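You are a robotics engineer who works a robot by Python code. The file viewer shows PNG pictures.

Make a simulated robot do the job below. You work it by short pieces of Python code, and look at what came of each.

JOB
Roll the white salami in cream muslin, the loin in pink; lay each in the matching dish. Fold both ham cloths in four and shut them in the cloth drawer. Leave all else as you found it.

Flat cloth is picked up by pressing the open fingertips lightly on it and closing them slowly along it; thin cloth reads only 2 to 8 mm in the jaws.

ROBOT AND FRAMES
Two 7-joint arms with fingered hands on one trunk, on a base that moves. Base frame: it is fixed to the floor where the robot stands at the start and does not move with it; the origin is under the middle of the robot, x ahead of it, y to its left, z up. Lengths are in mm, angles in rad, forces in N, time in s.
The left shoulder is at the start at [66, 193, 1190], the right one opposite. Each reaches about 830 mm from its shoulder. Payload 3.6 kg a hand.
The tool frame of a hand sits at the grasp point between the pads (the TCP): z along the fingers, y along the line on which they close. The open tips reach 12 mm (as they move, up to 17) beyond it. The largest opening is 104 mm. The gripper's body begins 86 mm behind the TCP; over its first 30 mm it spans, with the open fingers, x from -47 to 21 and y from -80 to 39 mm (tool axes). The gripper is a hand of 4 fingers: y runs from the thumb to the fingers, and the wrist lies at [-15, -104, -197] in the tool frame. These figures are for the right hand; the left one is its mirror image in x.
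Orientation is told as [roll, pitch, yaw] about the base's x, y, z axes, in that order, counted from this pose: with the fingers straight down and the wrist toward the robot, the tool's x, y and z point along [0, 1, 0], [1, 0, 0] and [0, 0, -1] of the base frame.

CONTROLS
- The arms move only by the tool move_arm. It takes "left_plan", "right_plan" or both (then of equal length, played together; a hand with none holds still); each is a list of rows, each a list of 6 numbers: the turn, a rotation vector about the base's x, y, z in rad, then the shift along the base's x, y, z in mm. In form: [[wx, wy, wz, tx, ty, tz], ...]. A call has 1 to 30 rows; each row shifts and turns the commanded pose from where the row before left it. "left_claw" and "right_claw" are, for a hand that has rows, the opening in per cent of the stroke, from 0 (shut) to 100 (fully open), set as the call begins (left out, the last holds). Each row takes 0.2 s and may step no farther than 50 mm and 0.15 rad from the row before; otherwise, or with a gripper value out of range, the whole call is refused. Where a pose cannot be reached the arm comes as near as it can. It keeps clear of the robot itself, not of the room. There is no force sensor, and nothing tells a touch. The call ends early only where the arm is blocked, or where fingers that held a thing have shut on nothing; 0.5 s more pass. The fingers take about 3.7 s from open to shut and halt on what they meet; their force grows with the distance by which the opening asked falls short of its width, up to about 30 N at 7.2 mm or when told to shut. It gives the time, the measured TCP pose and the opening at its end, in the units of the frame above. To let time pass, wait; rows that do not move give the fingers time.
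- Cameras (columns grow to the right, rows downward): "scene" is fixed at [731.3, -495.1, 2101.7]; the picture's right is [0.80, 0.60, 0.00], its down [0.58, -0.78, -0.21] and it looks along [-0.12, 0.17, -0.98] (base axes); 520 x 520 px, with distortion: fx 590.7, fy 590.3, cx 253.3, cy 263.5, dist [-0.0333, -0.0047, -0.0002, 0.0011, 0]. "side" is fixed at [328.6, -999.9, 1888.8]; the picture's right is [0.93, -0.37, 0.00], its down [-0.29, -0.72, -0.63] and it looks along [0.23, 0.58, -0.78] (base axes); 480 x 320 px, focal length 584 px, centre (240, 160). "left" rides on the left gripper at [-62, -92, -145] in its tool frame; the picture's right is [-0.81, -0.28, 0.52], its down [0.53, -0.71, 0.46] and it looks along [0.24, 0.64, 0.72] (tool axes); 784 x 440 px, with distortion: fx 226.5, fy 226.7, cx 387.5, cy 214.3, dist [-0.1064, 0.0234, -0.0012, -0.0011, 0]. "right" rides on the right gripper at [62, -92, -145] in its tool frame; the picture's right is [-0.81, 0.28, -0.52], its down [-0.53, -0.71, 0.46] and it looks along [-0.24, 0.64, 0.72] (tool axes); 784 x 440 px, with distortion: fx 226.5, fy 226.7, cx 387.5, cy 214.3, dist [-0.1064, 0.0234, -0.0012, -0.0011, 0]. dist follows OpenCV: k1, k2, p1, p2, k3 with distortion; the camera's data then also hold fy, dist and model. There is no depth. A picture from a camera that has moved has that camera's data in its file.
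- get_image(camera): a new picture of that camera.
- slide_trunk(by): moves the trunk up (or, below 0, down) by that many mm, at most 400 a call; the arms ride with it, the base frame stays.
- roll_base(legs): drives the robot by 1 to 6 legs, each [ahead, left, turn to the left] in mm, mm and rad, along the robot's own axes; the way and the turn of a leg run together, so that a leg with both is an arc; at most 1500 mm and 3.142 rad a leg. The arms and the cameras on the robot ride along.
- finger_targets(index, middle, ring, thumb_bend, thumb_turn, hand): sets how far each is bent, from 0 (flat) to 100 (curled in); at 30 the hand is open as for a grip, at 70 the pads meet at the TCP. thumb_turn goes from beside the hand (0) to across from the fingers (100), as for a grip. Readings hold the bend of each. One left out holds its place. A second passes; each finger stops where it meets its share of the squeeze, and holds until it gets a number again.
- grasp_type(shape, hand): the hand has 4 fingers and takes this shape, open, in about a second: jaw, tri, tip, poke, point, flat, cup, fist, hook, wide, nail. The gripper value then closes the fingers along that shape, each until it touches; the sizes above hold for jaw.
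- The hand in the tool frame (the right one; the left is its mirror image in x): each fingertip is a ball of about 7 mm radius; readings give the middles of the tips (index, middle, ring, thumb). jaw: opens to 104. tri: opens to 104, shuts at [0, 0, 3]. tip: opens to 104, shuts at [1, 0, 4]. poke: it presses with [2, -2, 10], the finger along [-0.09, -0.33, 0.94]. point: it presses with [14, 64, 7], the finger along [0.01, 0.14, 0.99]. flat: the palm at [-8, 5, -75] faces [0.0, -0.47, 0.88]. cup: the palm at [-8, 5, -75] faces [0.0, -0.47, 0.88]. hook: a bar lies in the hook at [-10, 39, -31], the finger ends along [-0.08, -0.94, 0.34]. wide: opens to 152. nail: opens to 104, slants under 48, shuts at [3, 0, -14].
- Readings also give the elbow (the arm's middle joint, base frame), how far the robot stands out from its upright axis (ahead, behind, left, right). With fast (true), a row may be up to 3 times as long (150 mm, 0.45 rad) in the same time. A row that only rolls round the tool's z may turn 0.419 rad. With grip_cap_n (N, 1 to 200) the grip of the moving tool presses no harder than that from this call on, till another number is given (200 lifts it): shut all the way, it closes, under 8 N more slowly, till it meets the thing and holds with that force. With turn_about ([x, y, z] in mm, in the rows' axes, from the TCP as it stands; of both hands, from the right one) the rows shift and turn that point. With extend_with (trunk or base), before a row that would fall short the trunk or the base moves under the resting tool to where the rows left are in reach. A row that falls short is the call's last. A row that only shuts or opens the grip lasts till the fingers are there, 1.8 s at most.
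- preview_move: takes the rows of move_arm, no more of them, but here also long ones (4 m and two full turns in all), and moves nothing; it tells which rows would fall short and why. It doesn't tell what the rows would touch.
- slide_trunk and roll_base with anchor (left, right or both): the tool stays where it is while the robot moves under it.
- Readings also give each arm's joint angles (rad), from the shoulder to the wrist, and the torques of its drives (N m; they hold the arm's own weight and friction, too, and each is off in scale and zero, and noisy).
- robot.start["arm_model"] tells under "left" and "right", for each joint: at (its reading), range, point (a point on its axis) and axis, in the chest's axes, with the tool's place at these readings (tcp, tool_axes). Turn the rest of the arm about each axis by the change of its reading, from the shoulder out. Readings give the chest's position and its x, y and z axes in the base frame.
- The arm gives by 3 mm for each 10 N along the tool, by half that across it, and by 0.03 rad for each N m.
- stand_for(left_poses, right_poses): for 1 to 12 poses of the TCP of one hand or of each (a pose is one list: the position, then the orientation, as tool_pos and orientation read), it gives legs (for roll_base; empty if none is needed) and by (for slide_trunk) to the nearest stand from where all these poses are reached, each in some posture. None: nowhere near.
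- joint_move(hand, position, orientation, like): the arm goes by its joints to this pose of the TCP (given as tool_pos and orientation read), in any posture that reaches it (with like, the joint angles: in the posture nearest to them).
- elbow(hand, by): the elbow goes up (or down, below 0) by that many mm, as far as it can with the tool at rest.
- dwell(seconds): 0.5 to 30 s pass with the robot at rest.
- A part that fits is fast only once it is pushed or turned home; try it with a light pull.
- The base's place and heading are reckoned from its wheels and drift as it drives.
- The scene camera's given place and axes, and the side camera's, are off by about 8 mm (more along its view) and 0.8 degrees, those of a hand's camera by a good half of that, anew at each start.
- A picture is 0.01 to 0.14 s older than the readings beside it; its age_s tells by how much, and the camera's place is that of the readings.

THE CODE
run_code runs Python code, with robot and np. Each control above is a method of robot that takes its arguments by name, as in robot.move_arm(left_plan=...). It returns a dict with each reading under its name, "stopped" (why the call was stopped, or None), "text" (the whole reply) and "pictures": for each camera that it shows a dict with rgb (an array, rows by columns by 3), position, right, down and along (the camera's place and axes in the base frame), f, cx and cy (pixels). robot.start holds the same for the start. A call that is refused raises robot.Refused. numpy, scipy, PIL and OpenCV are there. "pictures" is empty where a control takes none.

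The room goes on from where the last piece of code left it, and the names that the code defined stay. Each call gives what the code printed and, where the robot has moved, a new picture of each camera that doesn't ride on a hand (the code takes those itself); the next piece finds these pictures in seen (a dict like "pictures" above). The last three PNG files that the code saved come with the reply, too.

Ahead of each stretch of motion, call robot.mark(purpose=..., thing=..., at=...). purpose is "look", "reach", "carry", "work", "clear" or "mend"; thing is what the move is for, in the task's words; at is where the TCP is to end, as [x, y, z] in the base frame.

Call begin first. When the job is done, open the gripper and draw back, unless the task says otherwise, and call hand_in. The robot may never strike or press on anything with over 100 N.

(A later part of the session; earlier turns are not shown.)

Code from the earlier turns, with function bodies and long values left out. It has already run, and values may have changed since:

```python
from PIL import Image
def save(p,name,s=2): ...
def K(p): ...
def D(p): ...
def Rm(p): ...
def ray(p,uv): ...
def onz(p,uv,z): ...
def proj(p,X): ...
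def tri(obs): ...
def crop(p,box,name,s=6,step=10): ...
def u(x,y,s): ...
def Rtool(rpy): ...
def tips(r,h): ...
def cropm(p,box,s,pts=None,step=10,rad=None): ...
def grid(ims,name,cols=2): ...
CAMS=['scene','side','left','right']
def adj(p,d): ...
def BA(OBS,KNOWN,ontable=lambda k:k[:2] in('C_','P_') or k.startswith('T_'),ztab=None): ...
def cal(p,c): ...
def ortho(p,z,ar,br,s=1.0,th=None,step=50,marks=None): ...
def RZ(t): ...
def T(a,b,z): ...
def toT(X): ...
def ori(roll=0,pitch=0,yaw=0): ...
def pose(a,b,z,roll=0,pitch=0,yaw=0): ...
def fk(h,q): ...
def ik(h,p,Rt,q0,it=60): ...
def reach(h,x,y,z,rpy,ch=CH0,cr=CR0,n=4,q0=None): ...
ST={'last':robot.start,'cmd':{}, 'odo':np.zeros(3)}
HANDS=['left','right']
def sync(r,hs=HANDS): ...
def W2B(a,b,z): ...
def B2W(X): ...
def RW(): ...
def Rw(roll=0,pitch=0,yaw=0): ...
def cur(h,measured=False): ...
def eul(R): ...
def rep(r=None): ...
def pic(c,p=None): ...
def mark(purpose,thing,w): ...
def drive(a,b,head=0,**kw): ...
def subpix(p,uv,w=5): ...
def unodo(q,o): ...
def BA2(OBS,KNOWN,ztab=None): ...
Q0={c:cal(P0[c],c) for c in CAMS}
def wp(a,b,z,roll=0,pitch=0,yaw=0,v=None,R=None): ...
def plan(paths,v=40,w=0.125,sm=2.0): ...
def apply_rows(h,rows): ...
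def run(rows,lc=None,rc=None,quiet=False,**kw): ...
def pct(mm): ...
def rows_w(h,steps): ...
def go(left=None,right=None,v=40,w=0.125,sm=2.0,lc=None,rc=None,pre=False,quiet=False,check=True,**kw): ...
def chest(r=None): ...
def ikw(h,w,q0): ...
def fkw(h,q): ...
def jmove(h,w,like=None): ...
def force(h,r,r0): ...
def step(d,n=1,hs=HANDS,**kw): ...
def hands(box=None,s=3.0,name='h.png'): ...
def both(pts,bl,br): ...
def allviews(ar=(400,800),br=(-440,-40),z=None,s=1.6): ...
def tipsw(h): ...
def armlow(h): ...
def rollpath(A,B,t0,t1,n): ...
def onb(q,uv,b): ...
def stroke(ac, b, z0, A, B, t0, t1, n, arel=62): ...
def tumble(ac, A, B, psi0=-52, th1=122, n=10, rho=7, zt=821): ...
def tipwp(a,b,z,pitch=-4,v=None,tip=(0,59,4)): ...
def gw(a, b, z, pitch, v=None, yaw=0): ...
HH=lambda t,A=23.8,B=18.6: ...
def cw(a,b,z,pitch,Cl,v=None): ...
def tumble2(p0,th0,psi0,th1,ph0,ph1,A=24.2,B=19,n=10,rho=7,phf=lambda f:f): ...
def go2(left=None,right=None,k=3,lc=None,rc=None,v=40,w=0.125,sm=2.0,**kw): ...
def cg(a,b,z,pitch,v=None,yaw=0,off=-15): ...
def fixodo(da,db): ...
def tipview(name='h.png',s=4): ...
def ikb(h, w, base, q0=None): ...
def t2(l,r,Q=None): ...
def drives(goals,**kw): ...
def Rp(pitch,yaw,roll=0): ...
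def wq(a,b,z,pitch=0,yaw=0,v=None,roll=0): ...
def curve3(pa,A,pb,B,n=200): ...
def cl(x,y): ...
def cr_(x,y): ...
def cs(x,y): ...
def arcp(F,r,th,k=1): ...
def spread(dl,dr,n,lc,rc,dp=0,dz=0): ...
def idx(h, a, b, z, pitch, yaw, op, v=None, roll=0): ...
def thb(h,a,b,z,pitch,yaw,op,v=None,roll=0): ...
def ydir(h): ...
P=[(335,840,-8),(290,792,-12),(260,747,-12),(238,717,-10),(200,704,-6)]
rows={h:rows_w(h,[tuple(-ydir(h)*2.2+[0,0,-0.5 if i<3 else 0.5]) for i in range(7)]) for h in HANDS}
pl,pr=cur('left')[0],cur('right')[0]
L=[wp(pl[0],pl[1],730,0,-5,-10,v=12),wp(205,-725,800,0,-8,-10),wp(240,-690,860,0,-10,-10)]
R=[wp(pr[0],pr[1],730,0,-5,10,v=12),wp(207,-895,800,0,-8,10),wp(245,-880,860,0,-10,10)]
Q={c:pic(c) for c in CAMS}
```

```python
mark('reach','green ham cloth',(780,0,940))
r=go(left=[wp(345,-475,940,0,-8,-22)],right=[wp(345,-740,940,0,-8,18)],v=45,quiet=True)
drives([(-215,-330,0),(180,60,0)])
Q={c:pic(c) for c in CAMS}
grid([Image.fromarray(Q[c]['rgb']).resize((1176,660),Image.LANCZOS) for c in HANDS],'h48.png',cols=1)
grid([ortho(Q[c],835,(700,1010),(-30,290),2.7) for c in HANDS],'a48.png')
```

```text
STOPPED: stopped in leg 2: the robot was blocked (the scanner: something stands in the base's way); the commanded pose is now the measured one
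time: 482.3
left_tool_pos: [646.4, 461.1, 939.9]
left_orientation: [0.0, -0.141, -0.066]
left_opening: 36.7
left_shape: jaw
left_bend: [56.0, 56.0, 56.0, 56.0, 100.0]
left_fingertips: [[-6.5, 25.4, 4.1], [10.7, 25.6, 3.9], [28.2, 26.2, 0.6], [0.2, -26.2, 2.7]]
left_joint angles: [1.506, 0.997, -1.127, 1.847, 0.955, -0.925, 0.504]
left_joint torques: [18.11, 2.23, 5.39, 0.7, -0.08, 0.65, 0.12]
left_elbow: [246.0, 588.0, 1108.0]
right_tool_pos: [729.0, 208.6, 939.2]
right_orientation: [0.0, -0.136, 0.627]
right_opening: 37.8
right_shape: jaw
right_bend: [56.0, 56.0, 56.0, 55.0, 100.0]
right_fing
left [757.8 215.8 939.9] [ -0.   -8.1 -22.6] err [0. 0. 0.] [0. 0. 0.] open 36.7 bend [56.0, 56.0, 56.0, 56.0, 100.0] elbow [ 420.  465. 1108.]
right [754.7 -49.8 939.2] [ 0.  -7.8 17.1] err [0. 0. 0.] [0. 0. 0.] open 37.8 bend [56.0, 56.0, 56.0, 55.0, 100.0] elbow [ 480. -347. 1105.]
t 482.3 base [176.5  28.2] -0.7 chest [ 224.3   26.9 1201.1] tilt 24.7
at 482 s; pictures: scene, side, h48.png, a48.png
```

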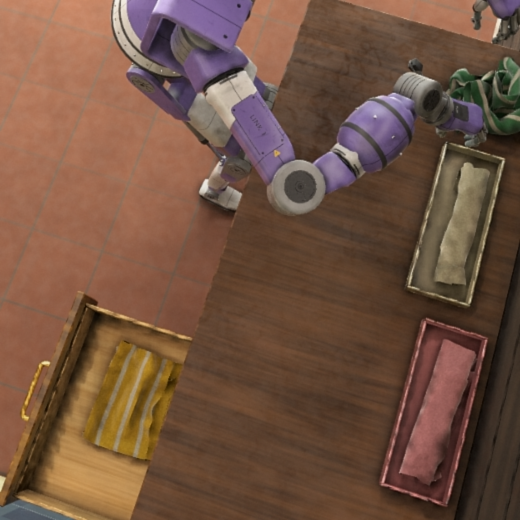

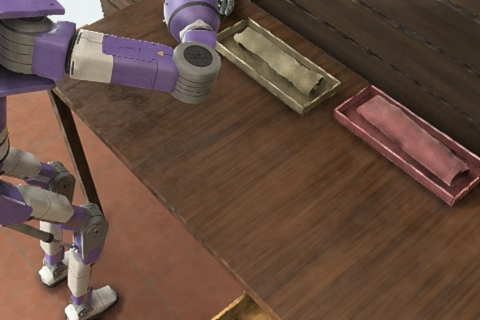

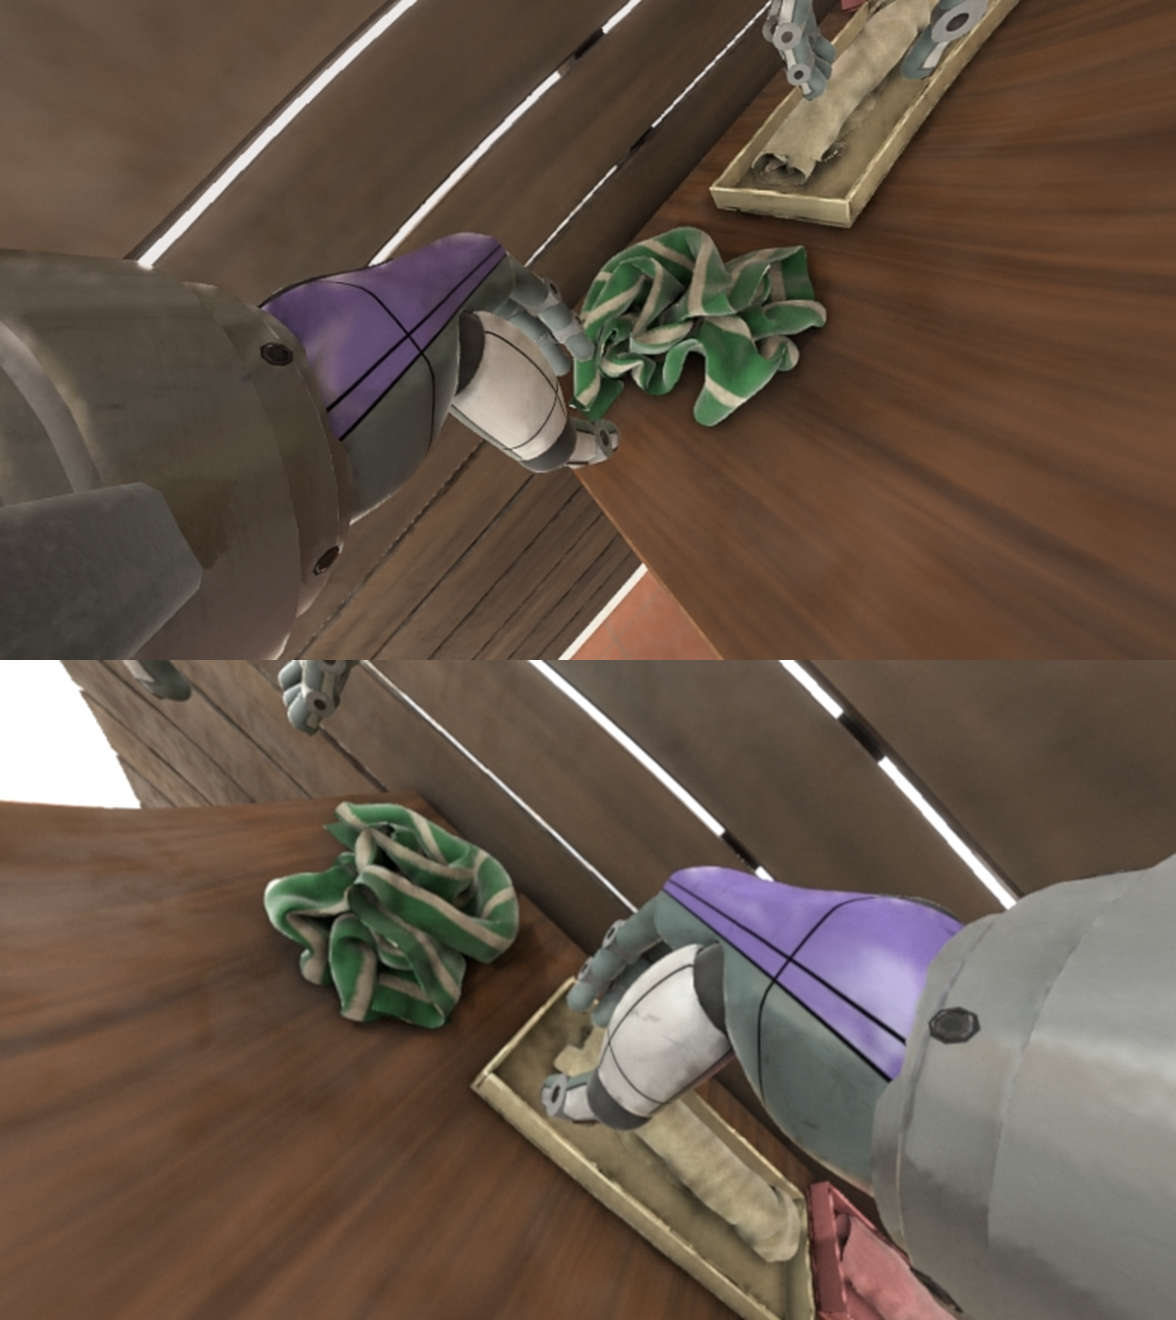

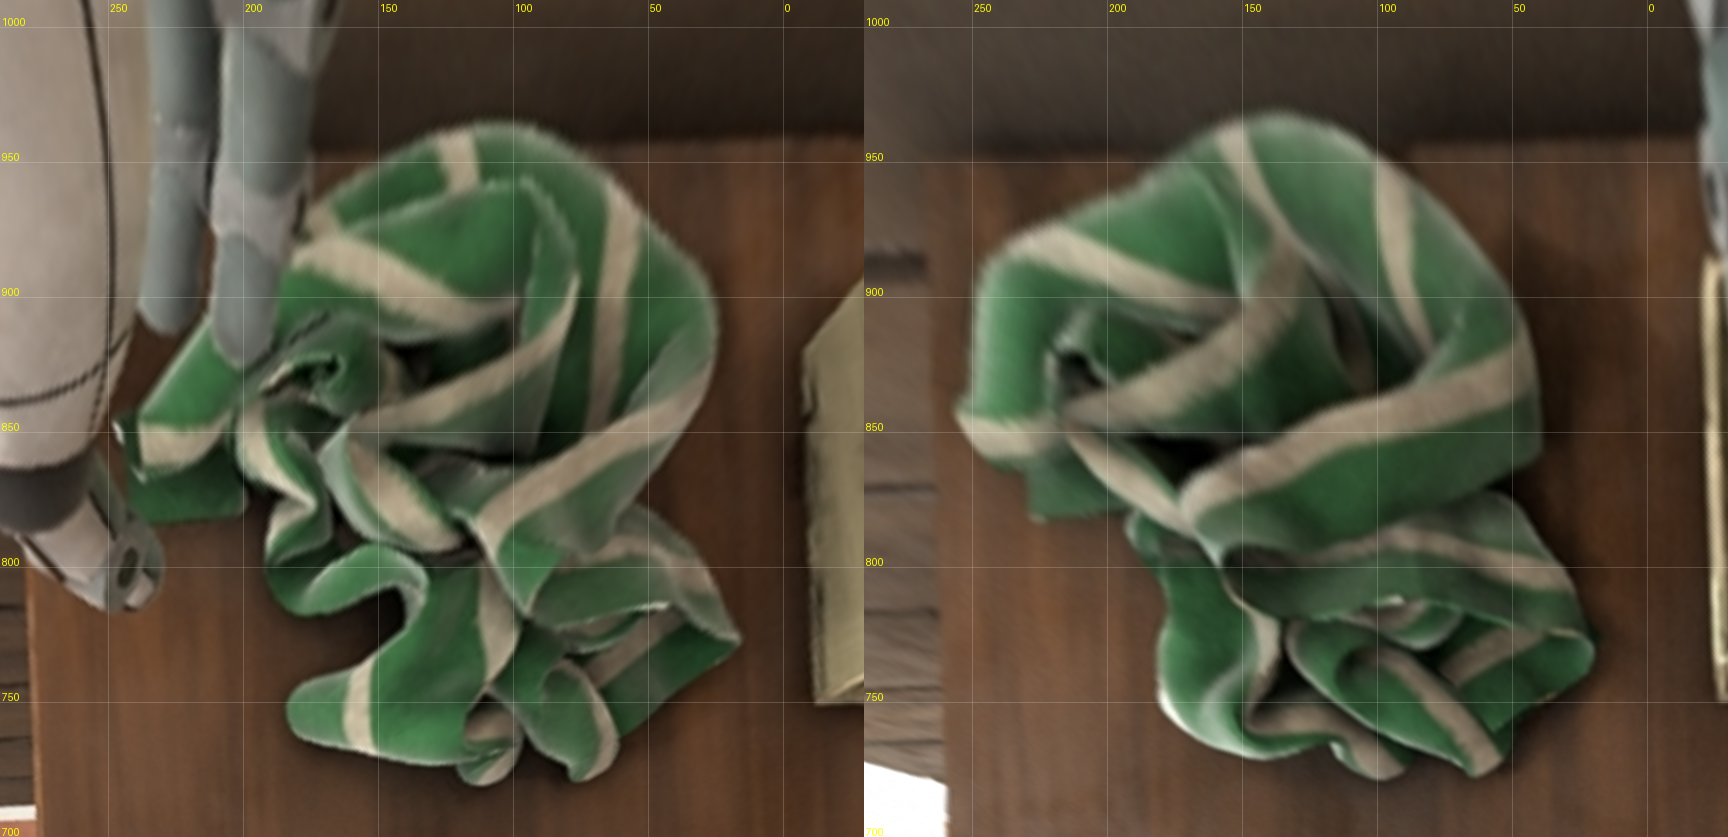

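```python
P7=Q
grid([ortho(Q[c],849,(720,960),(-420,30),1.9,step=25) for c in ['scene','right','left']]+[ortho(Q0['scene'],849,(720,960),(-420,30),1.9,step=25)],'a49.png')
grid([cropm(Q['left'],(370,140,560,295),5,step=10),cropm(Q['right'],(168,85,358,255),5,step=10)],'h49.png')
```

```text
at 482 s; pictures: a49.png, h49.png
```

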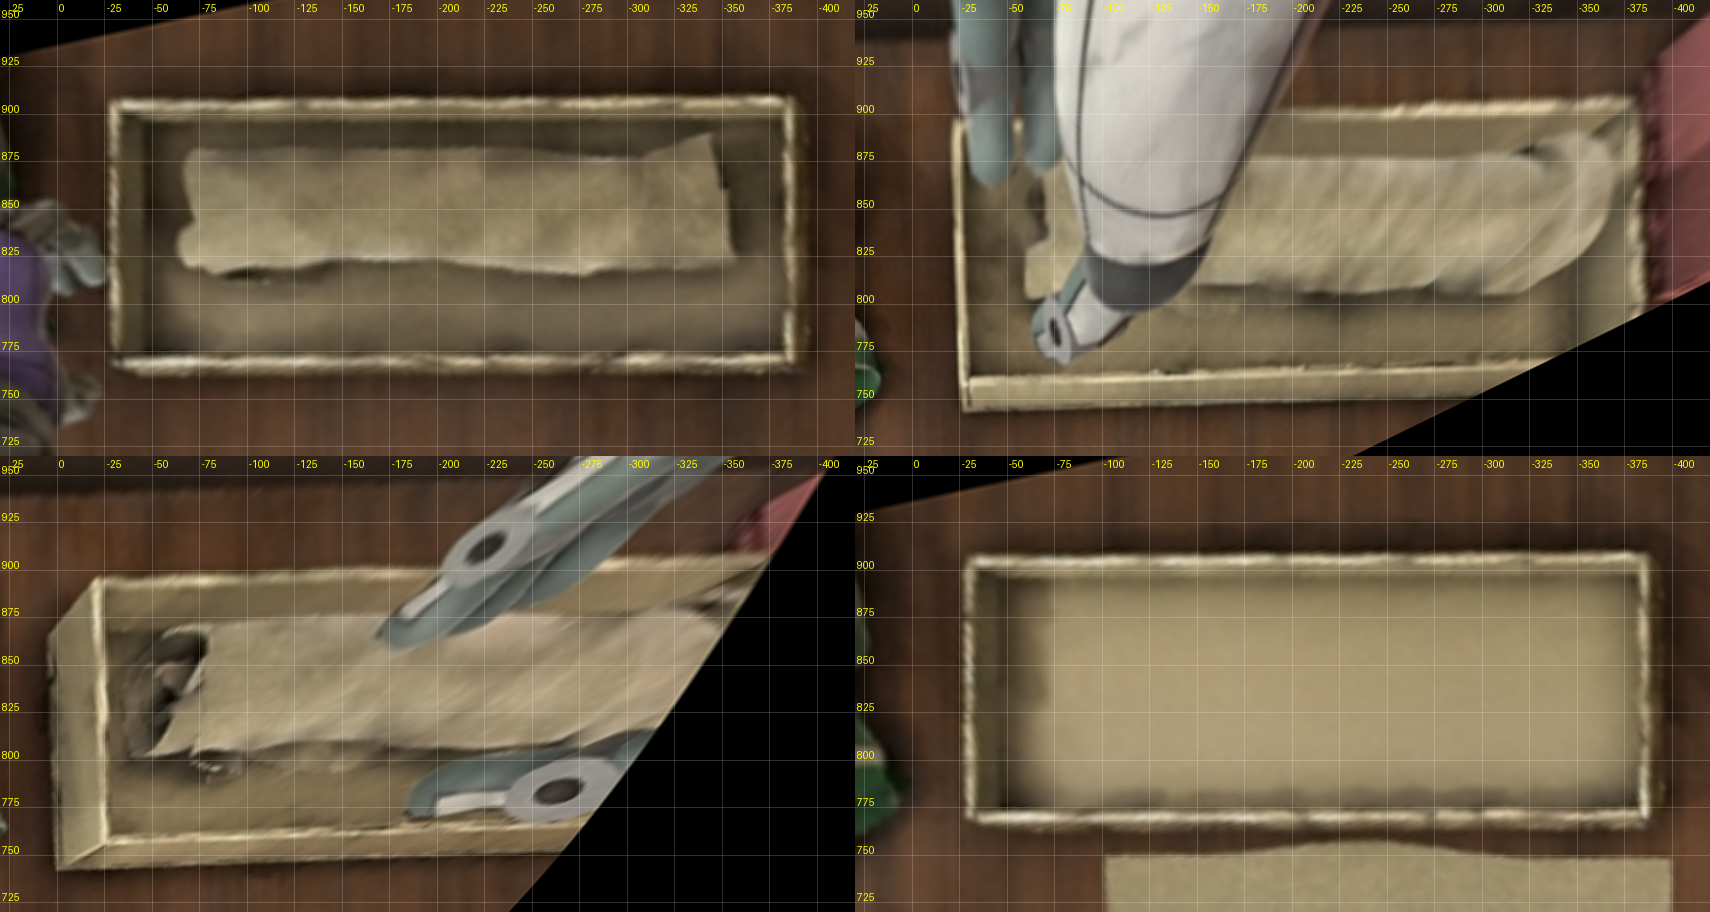

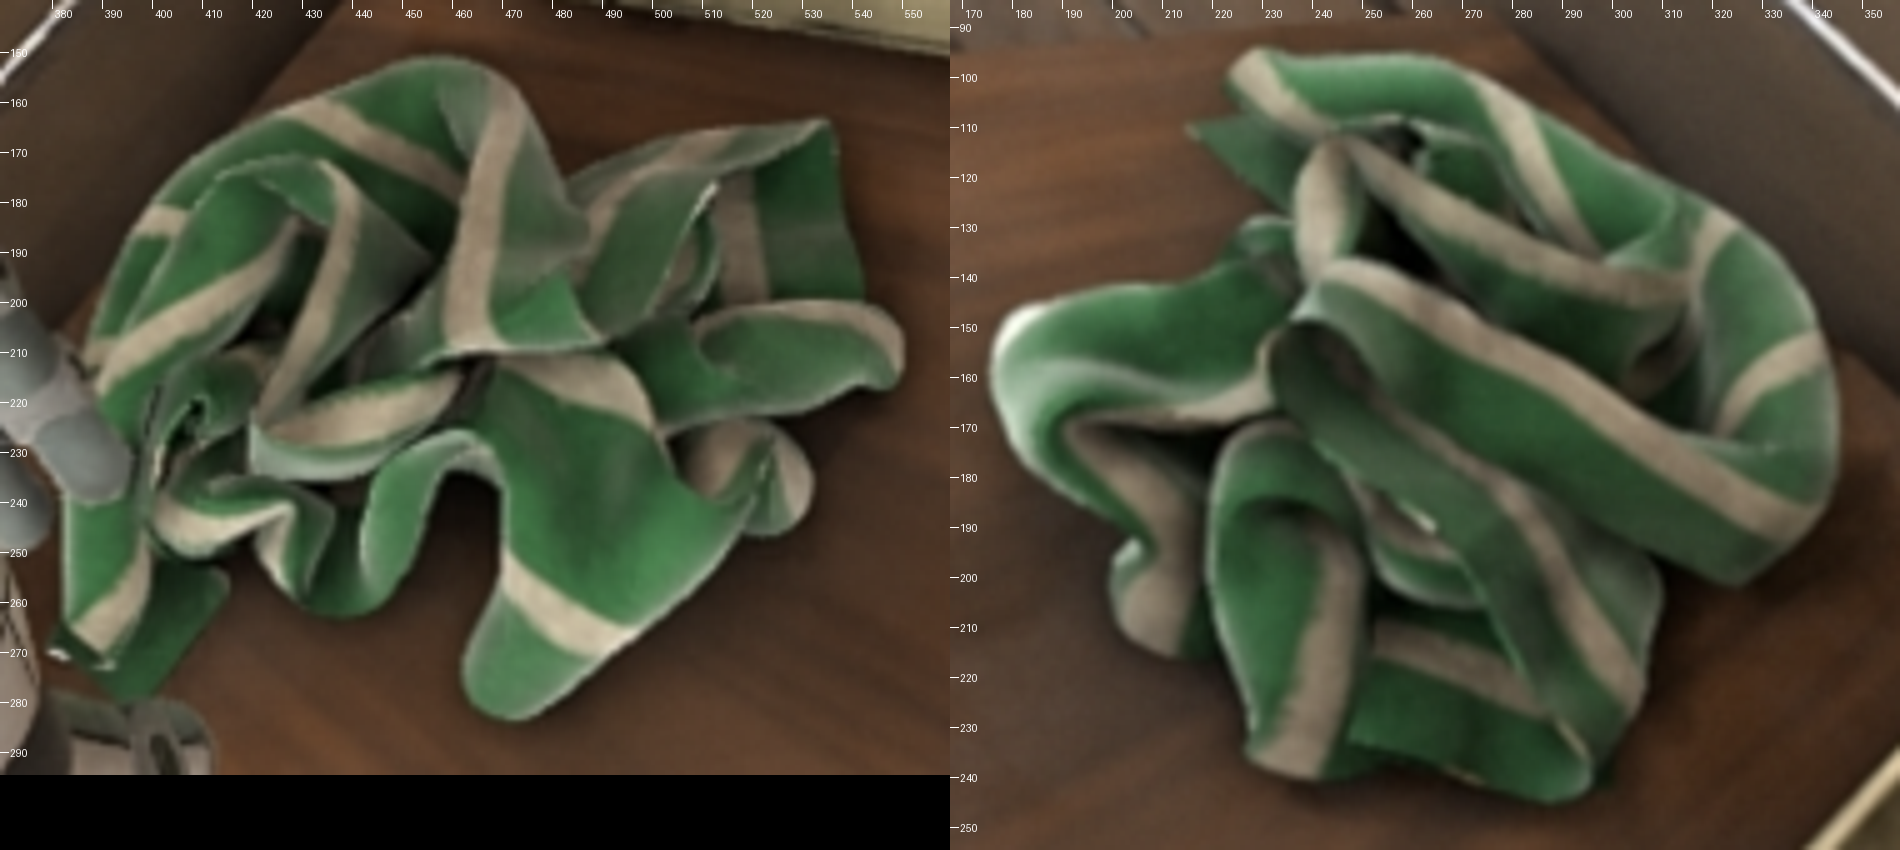

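```python
def setodo(told,true,ddeg):
    B=W2B(told[0],told[1],0);o2=ST['odo'][2]+np.radians(ddeg)
    o=B-RZ(o2)@T(true[0],true[1],0);ST['odo']=np.array([o[0],o[1],o2])
setodo((758,-27),(769.5,-30.5),1.6);sync(ST['last']);rep()
Q={c:pic(c) for c in CAMS};P7=Q
for n,l,r_ in [('G1',(396,280.5),(215,110.5)),('fold tip',(388,270),(223,100)),('fold tip2',(380,270),(229,95)),('stripe in',(398,253),(240,110)),('right fold',(534,164),(295,238)),('lobe',(470,283),(177,155))]:
    x=tri([(Q['left'],l),(Q['right'],r_)]);print(n,toT(x[0]).round(1),x[1])
print(toT(onz(Q['left'],(414,256),823)),toT(onz(Q['left'],(396,280.5),823)),toT(onz(Q['right'],(215,110.5),823)))
grid([ortho(Q[c],823,(770,930),(140,300),5,step=20) for c in HANDS],'a50.png')
```

```text
STOPPED: stopped in leg 2: the robot was blocked (the scanner: something stands in the base's way); the commanded pose is now the measured one
time: 482.3
left_tool_pos: [646.4, 461.1, 939.9]
left_orientation: [0.0, -0.141, -0.066]
left_opening: 36.7
left_shape: jaw
left_bend: [56.0, 56.0, 56.0, 56.0, 100.0]
left_fingertips: [[-6.5, 25.4, 4.1], [10.7, 25.6, 3.9], [28.2, 26.2, 0.6], [0.2, -26.2, 2.7]]
left_joint angles: [1.506, 0.997, -1.127, 1.847, 0.955, -0.925, 0.504]
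left_joint torques: [18.11, 2.23, 5.39, 0.7, -0.08, 0.65, 0.12]
left_elbow: [246.0, 588.0, 1108.0]
right_tool_pos: [729.0, 208.6, 939.2]
right_orientation: [0.0, -0.136, 0.627]
right_opening: 37.8
right_shape: jaw
right_bend: [56.0, 56.0, 56.0, 55.0, 100.0]
right_fing
left [776.  212.3 939.9] [  0.   -8.1 -24.2] err [0. 0. 0.] [0. 0. 0.] open 36.7 bend [56.0, 56.0, 56.0, 56.0, 100.0] elbow [ 445.  471. 1108.]
right [765.5 -53.2 939.2] [ 0.  -7.8 15.5] err [0. 0. 0.] [0. 0. 0.] open 37.8 bend [56.0, 56.0, 56.0, 55.0, 100.0] elbow [ 483. -343. 1105.]
t 482.3 base [189.8  40.9] -2.3 chest [ 237.5   38.3 1201.1] tilt 24.7
G1 [847.5 236.6 821.8] [0.6, 0.6]
fold tip [853.9 231.9 841.4] [0.3, 0.3]
fold tip2 [867.5 240.2 840.7] [1.1, 1.1]
stripe in [859.7 206.2 843.2] [0.7, 0.7]
right fold [781.9  18.1 841.8] [0.3, 0.3]
lobe [763.7 178.4 823. ] [0.8, 0.8]
[850.9 195.1 823. ] [847.3 236.4 823. ] [845.7 234.8 823. ]
at 482 s; pictures: a50.png
```

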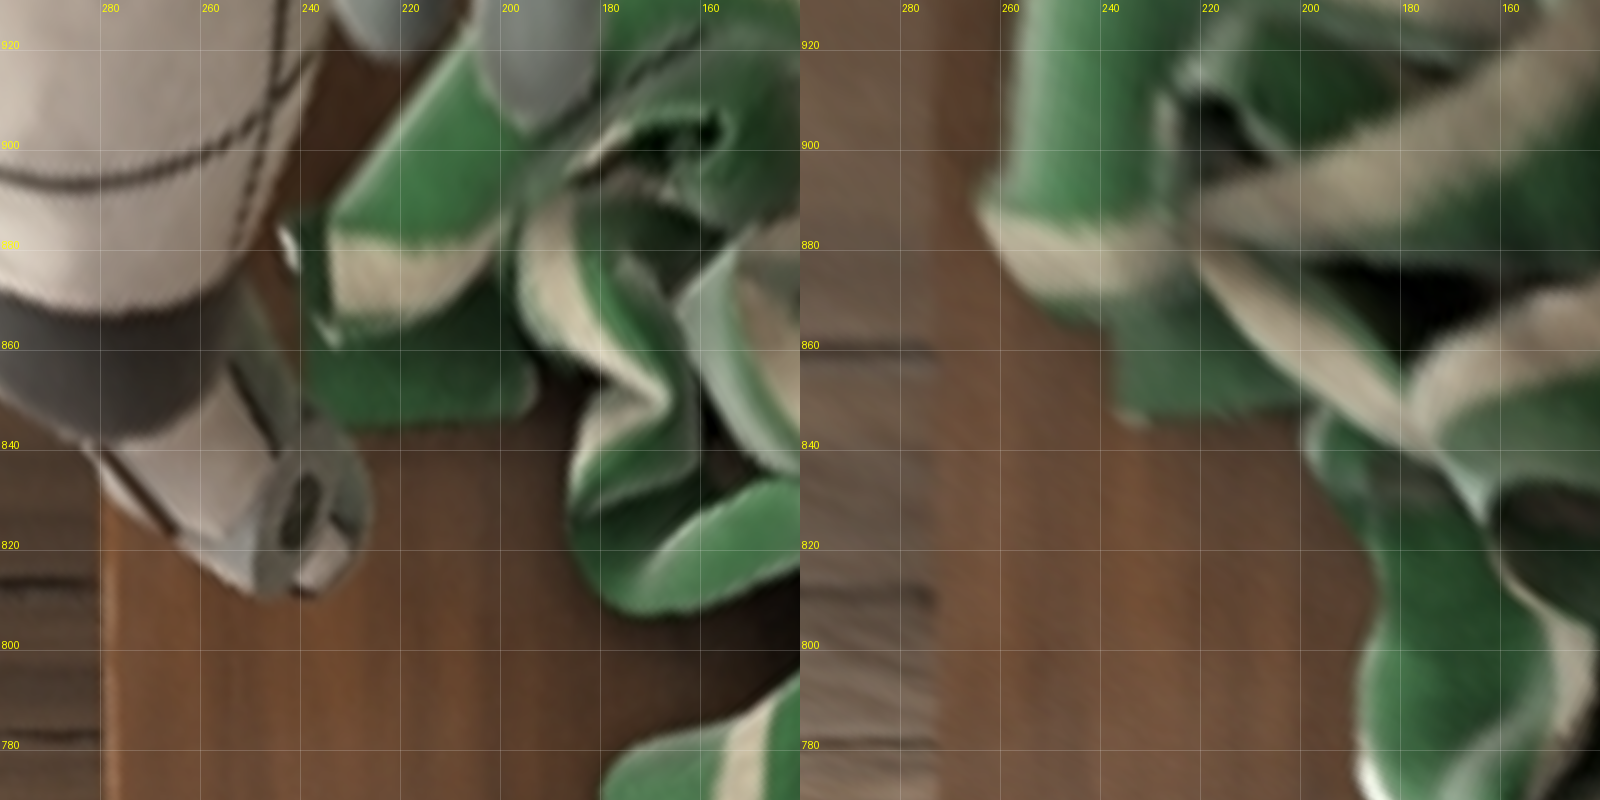

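```python
import inspect
rep()
ps=pic('scene'); pd=pic('side')
hands(name='g_h0.png')
```

```text
STOPPED: stopped in leg 2: the robot was blocked (the scanner: something stands in the base's way); the commanded pose is now the measured one
time: 482.3
left_tool_pos: [646.4, 461.1, 939.9]
left_orientation: [0.0, -0.141, -0.066]
left_opening: 36.7
left_shape: jaw
left_bend: [56.0, 56.0, 56.0, 56.0, 100.0]
left_fingertips: [[-6.5, 25.4, 4.1], [10.7, 25.6, 3.9], [28.2, 26.2, 0.6], [0.2, -26.2, 2.7]]
left_joint angles: [1.506, 0.997, -1.127, 1.847, 0.955, -0.925, 0.504]
left_joint torques: [18.11, 2.23, 5.39, 0.7, -0.08, 0.65, 0.12]
left_elbow: [246.0, 588.0, 1108.0]
right_tool_pos: [729.0, 208.6, 939.2]
right_orientation: [0.0, -0.136, 0.627]
right_opening: 37.8
right_shape: jaw
right_bend: [56.0, 56.0, 56.0, 55.0, 100.0]
right_fing
left [776.  212.3 939.9] [  0.   -8.1 -24.2] err [0. 0. 0.] [0. 0. 0.] open 36.7 bend [56.0, 56.0, 56.0, 56.0, 100.0] elbow [ 445.  471. 1108.]
right [765.5 -53.2 939.2] [ 0.  -7.8 15.5] err [0. 0. 0.] [0. 0. 0.] open 37.8 bend [56.0, 56.0, 56.0, 55.0, 100.0] elbow [ 483. -343. 1105.]
t 482.3 base [189.8  40.9] -2.3 chest [ 237.5   38.3 1201.1] tilt 24.7
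at 482 s; pictures: g_h0.png
```

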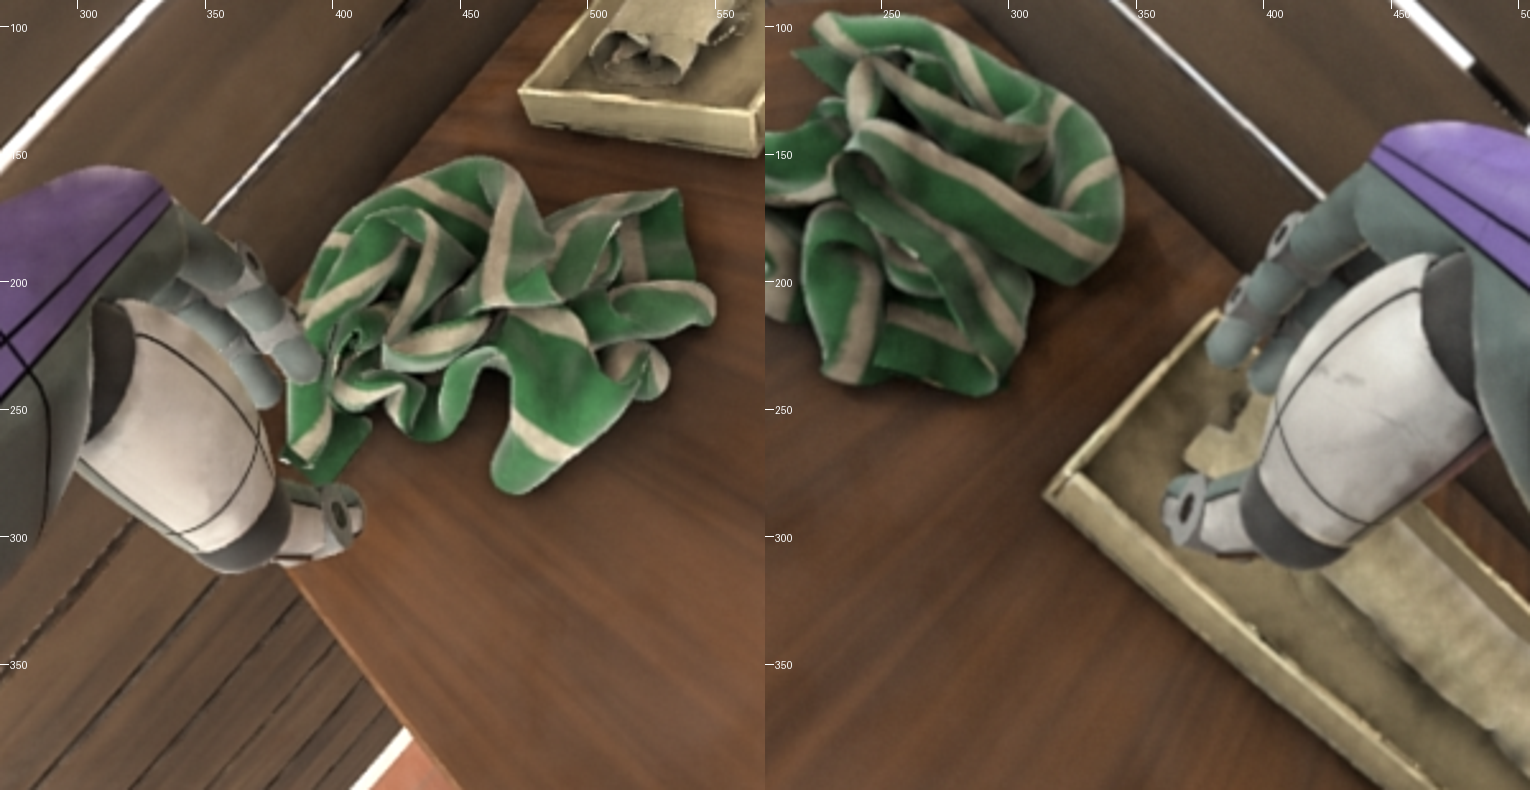

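```python
pl=pic('left'); pr=pic('right')
save(ps,'g_s1.png',2); save(pd,'g_d1.png',3)
im1=cropm(pl,(365,180,480,300),8); 
print(type(im1))
im2=cropm(pr,(200,80,300,180),9)
grid([im1,im2],'g_c1.png',2)
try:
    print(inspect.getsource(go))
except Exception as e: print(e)
print(HANDS if 'HANDS' in globals() else None)
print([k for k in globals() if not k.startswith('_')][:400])
```

```text
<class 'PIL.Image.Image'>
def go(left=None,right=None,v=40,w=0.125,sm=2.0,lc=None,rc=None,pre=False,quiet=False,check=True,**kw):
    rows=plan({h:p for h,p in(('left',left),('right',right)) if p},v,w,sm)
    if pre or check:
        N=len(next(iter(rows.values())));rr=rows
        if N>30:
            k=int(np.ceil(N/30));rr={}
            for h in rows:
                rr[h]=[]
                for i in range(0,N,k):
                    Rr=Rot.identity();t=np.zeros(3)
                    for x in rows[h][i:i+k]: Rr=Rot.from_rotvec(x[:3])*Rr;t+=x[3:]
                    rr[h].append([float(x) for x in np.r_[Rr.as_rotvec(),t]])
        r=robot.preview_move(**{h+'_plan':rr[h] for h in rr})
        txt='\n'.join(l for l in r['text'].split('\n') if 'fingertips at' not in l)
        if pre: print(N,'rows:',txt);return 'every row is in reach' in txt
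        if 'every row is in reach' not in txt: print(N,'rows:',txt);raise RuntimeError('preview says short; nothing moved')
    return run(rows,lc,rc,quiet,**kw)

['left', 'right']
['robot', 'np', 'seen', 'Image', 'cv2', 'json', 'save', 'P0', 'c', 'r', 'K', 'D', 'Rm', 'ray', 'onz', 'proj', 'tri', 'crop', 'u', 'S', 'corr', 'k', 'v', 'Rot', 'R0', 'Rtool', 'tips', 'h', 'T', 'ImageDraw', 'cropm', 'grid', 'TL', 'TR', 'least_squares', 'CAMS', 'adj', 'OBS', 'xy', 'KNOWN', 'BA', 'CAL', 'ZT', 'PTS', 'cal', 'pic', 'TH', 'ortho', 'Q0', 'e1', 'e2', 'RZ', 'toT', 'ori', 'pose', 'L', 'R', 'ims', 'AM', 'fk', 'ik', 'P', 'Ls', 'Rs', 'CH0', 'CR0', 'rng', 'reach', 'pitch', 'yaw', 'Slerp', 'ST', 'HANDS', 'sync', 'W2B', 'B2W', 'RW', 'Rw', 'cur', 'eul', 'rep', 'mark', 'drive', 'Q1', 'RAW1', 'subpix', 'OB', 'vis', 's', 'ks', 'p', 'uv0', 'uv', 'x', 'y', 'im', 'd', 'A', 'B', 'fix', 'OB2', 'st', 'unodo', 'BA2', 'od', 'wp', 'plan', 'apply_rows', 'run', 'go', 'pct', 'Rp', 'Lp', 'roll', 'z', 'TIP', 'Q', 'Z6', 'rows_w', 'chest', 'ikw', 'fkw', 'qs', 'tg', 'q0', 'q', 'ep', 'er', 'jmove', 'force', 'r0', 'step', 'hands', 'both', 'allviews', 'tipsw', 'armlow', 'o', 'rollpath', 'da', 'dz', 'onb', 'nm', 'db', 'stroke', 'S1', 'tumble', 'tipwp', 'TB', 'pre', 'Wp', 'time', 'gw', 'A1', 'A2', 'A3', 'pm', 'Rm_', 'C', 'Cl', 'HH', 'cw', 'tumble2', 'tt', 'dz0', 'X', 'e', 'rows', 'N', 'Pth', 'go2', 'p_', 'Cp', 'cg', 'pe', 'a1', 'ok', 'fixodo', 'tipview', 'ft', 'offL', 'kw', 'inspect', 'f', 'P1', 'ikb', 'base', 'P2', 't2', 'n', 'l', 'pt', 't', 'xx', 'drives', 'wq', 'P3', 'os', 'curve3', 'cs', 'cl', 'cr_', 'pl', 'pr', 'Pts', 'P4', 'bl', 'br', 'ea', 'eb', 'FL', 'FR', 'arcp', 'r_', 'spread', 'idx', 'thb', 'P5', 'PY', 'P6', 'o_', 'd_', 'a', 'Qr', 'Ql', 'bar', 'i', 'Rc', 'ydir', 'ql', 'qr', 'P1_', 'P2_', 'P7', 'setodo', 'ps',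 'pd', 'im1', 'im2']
at 482 s; pictures: g_s1.png, g_d1.png, g_c1.png
```

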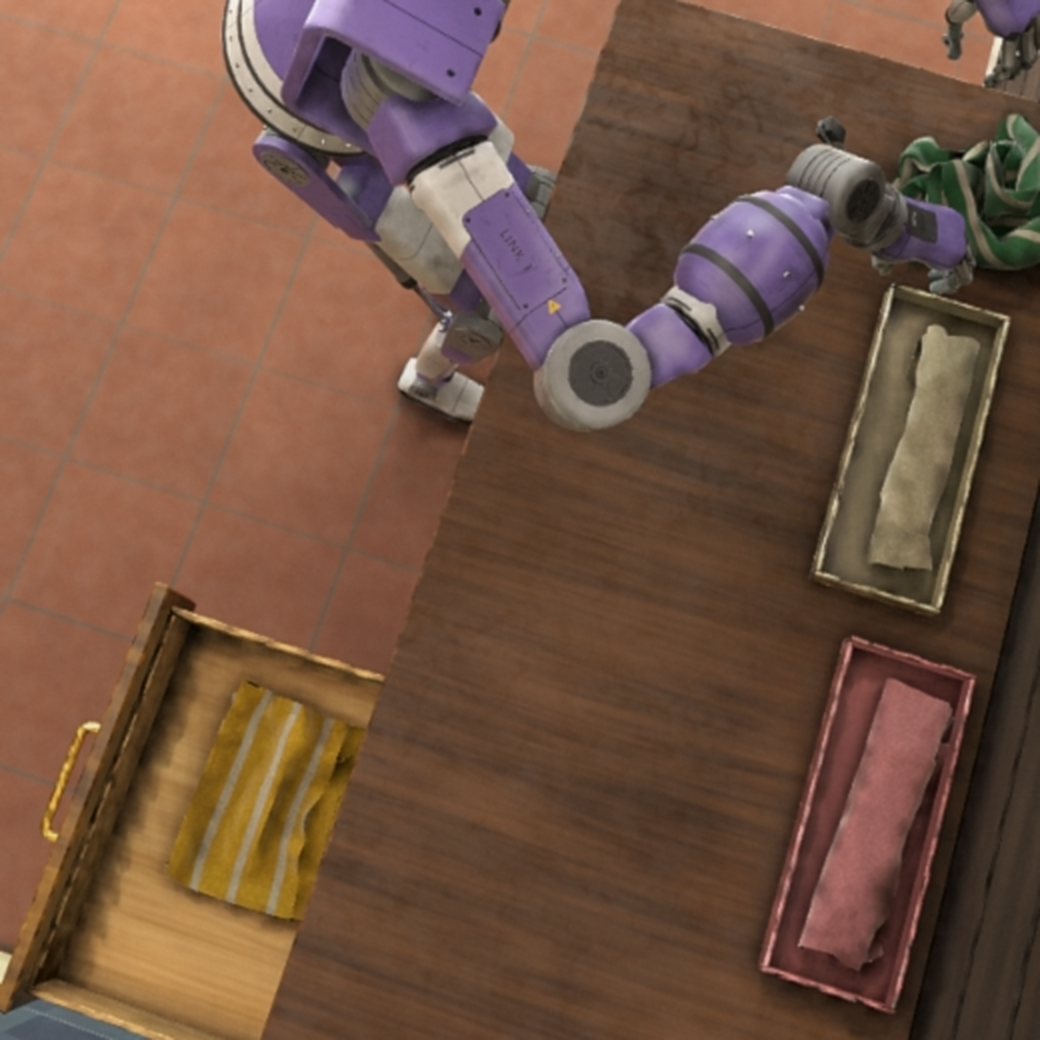

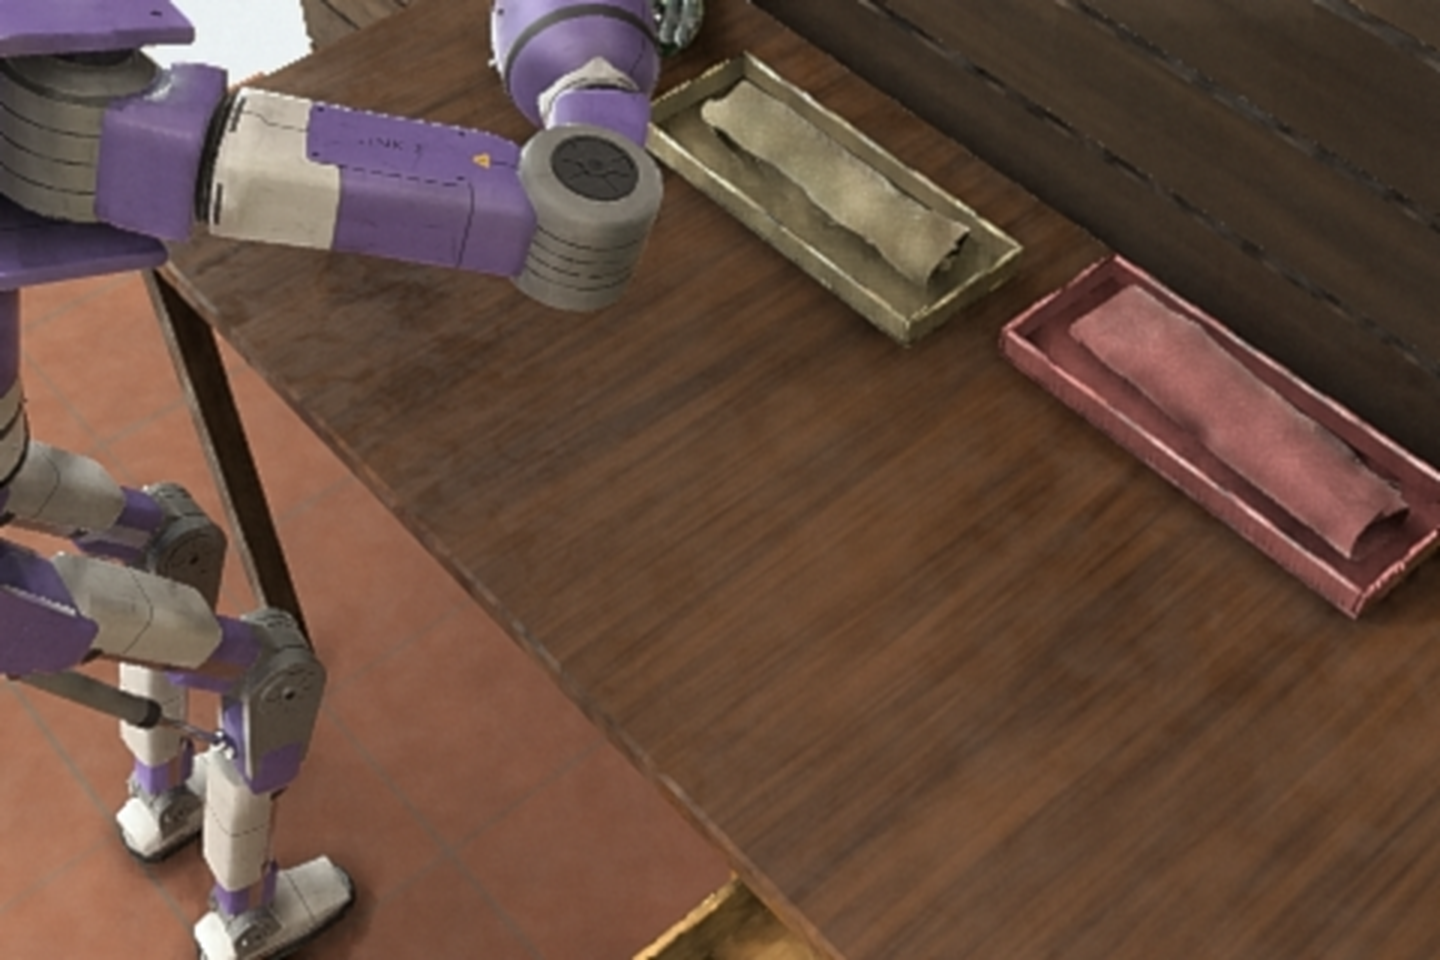

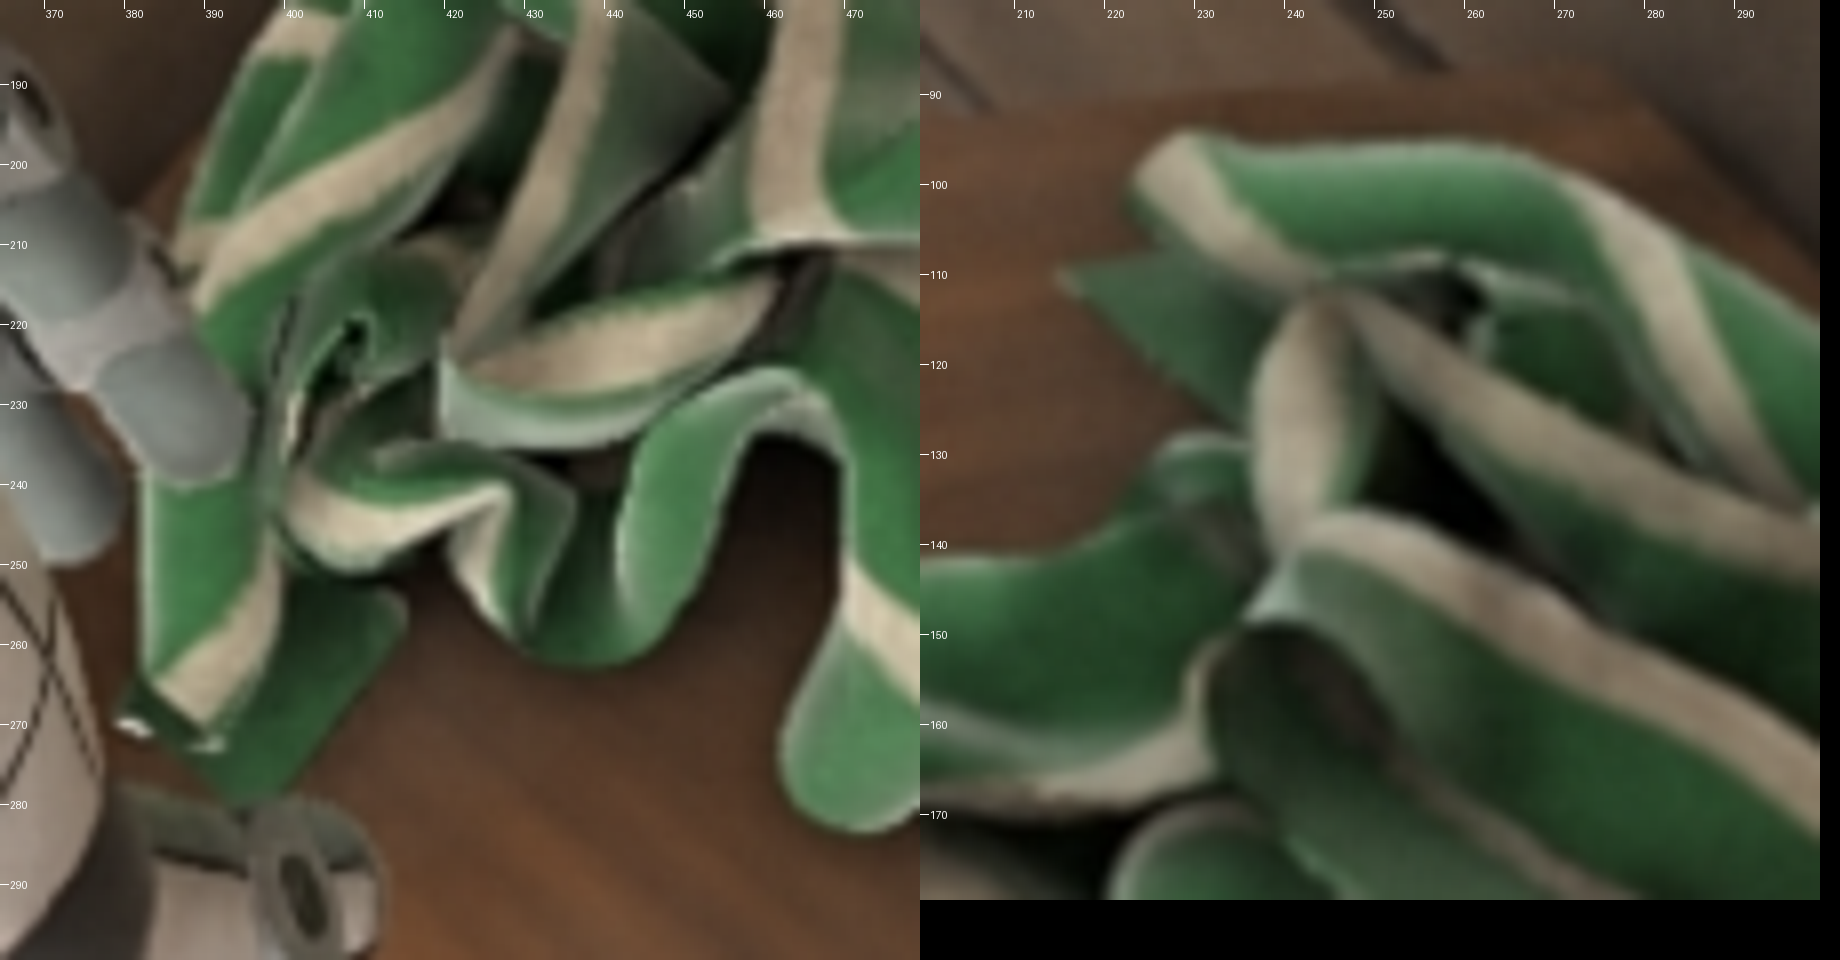

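```python
grid([ortho(pl,822,(720,1000),(-10,290),3,step=20),ortho(pr,822,(720,1000),(-10,290),3,step=20)],'g_o1.png',2)
print(toT(pl['position']),toT(pr['position']))
for h in HANDS:
    print(h,[(j['range']) for j in robot.start['arm_model'][h]['joints']] if 'joints' in robot.start['arm_model'][h] else robot.start['arm_model'][h])
```

```text
[ 648.7  199.9 1070.1] [ 650.3  -26.9 1061.4]
left {'at': [1.97327, 0.58591, -1.32872, 2.09614, 0.98594, -1.69978, 1.3994], 'range': [[-1.15192, 2.96706], [-0.40143, 2.56563], [-2.56563, 2.56563], [0.03491, 2.51327], [-2.86234, 2.86234], [-2.00713, 2.00713], [-3.00197, 3.00197]], 'point': [[20.0, 124.6, 0.0], [20.0, 192.6, 0.0], [91.8, 244.4, 30.5], [270.9, 341.5, 114.4], [292.5, 253.6, 148.2], [285.0, 62.2, 189.1], [334.1, 62.2, 164.4]], 'axis': [[0.0, -1.0, 0.0], [-0.3917, 0.0, 0.9201], [-0.7667, -0.5529, -0.3263], [0.5022, -0.1997, -0.8414], [0.0384, 0.9772, -0.209], [-0.4431, -0.1708, -0.8801], [-0.8932, -0.0002, 0.4497]], 'slides': [False, False, False, False, False, False, False], 'tcp': [466.0, 47.3, 58.5], 'tool_axes': [[-0.0003, 1.0, -0.0002], [0.8967, 0.0004, 0.4427], [0.4427, 0.0, -0.8967]]}
right {'at': [0.52203, 2.15025, -0.57823, 2.50856, 0.6079, -0.52308, 1.52437], 'range': [[-1.15192, 2.96706], [-0.40143, 2.56563], [-2.56563, 2.56563], [0.03491, 2.51327], [-2.86234, 2.86234], [-2.00713, 2.00713], [-3.00197, 3.00197]], 'point': [[20.0, -124.6, 0.0], [20.0, -192.6, 0.0], [-5.6, -270.9, 44.4], [-37.4, -462.4, 148.7], [52.6, -438.0, 123.3], [206.3, -340.6, 50.8], [255.4, -340.7, 26.1]], 'axis': [[0.0, -1.0, 0.0], [-0.8668, 0.0, -0.4987], [-0.273, -0.8368, 0.4746], [0.1243, 0.4585, 0.8799], [0.7845, 0.4976, -0.3701], [0.449, -0.0442, 0.8924], [0.8933, -0.0017, -0.4495]], 'slides': [False, False, False, False, False, False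, False], 'tcp': [387.3, -326.0, -79.8], 'tool_axes': [[0.0005, 1.0, -0.0027], [0.8966, 0.0007, 0.4429], [0.4429, -0.0027, -0.8966]]}
at 482 s; pictures: g_o1.png
```

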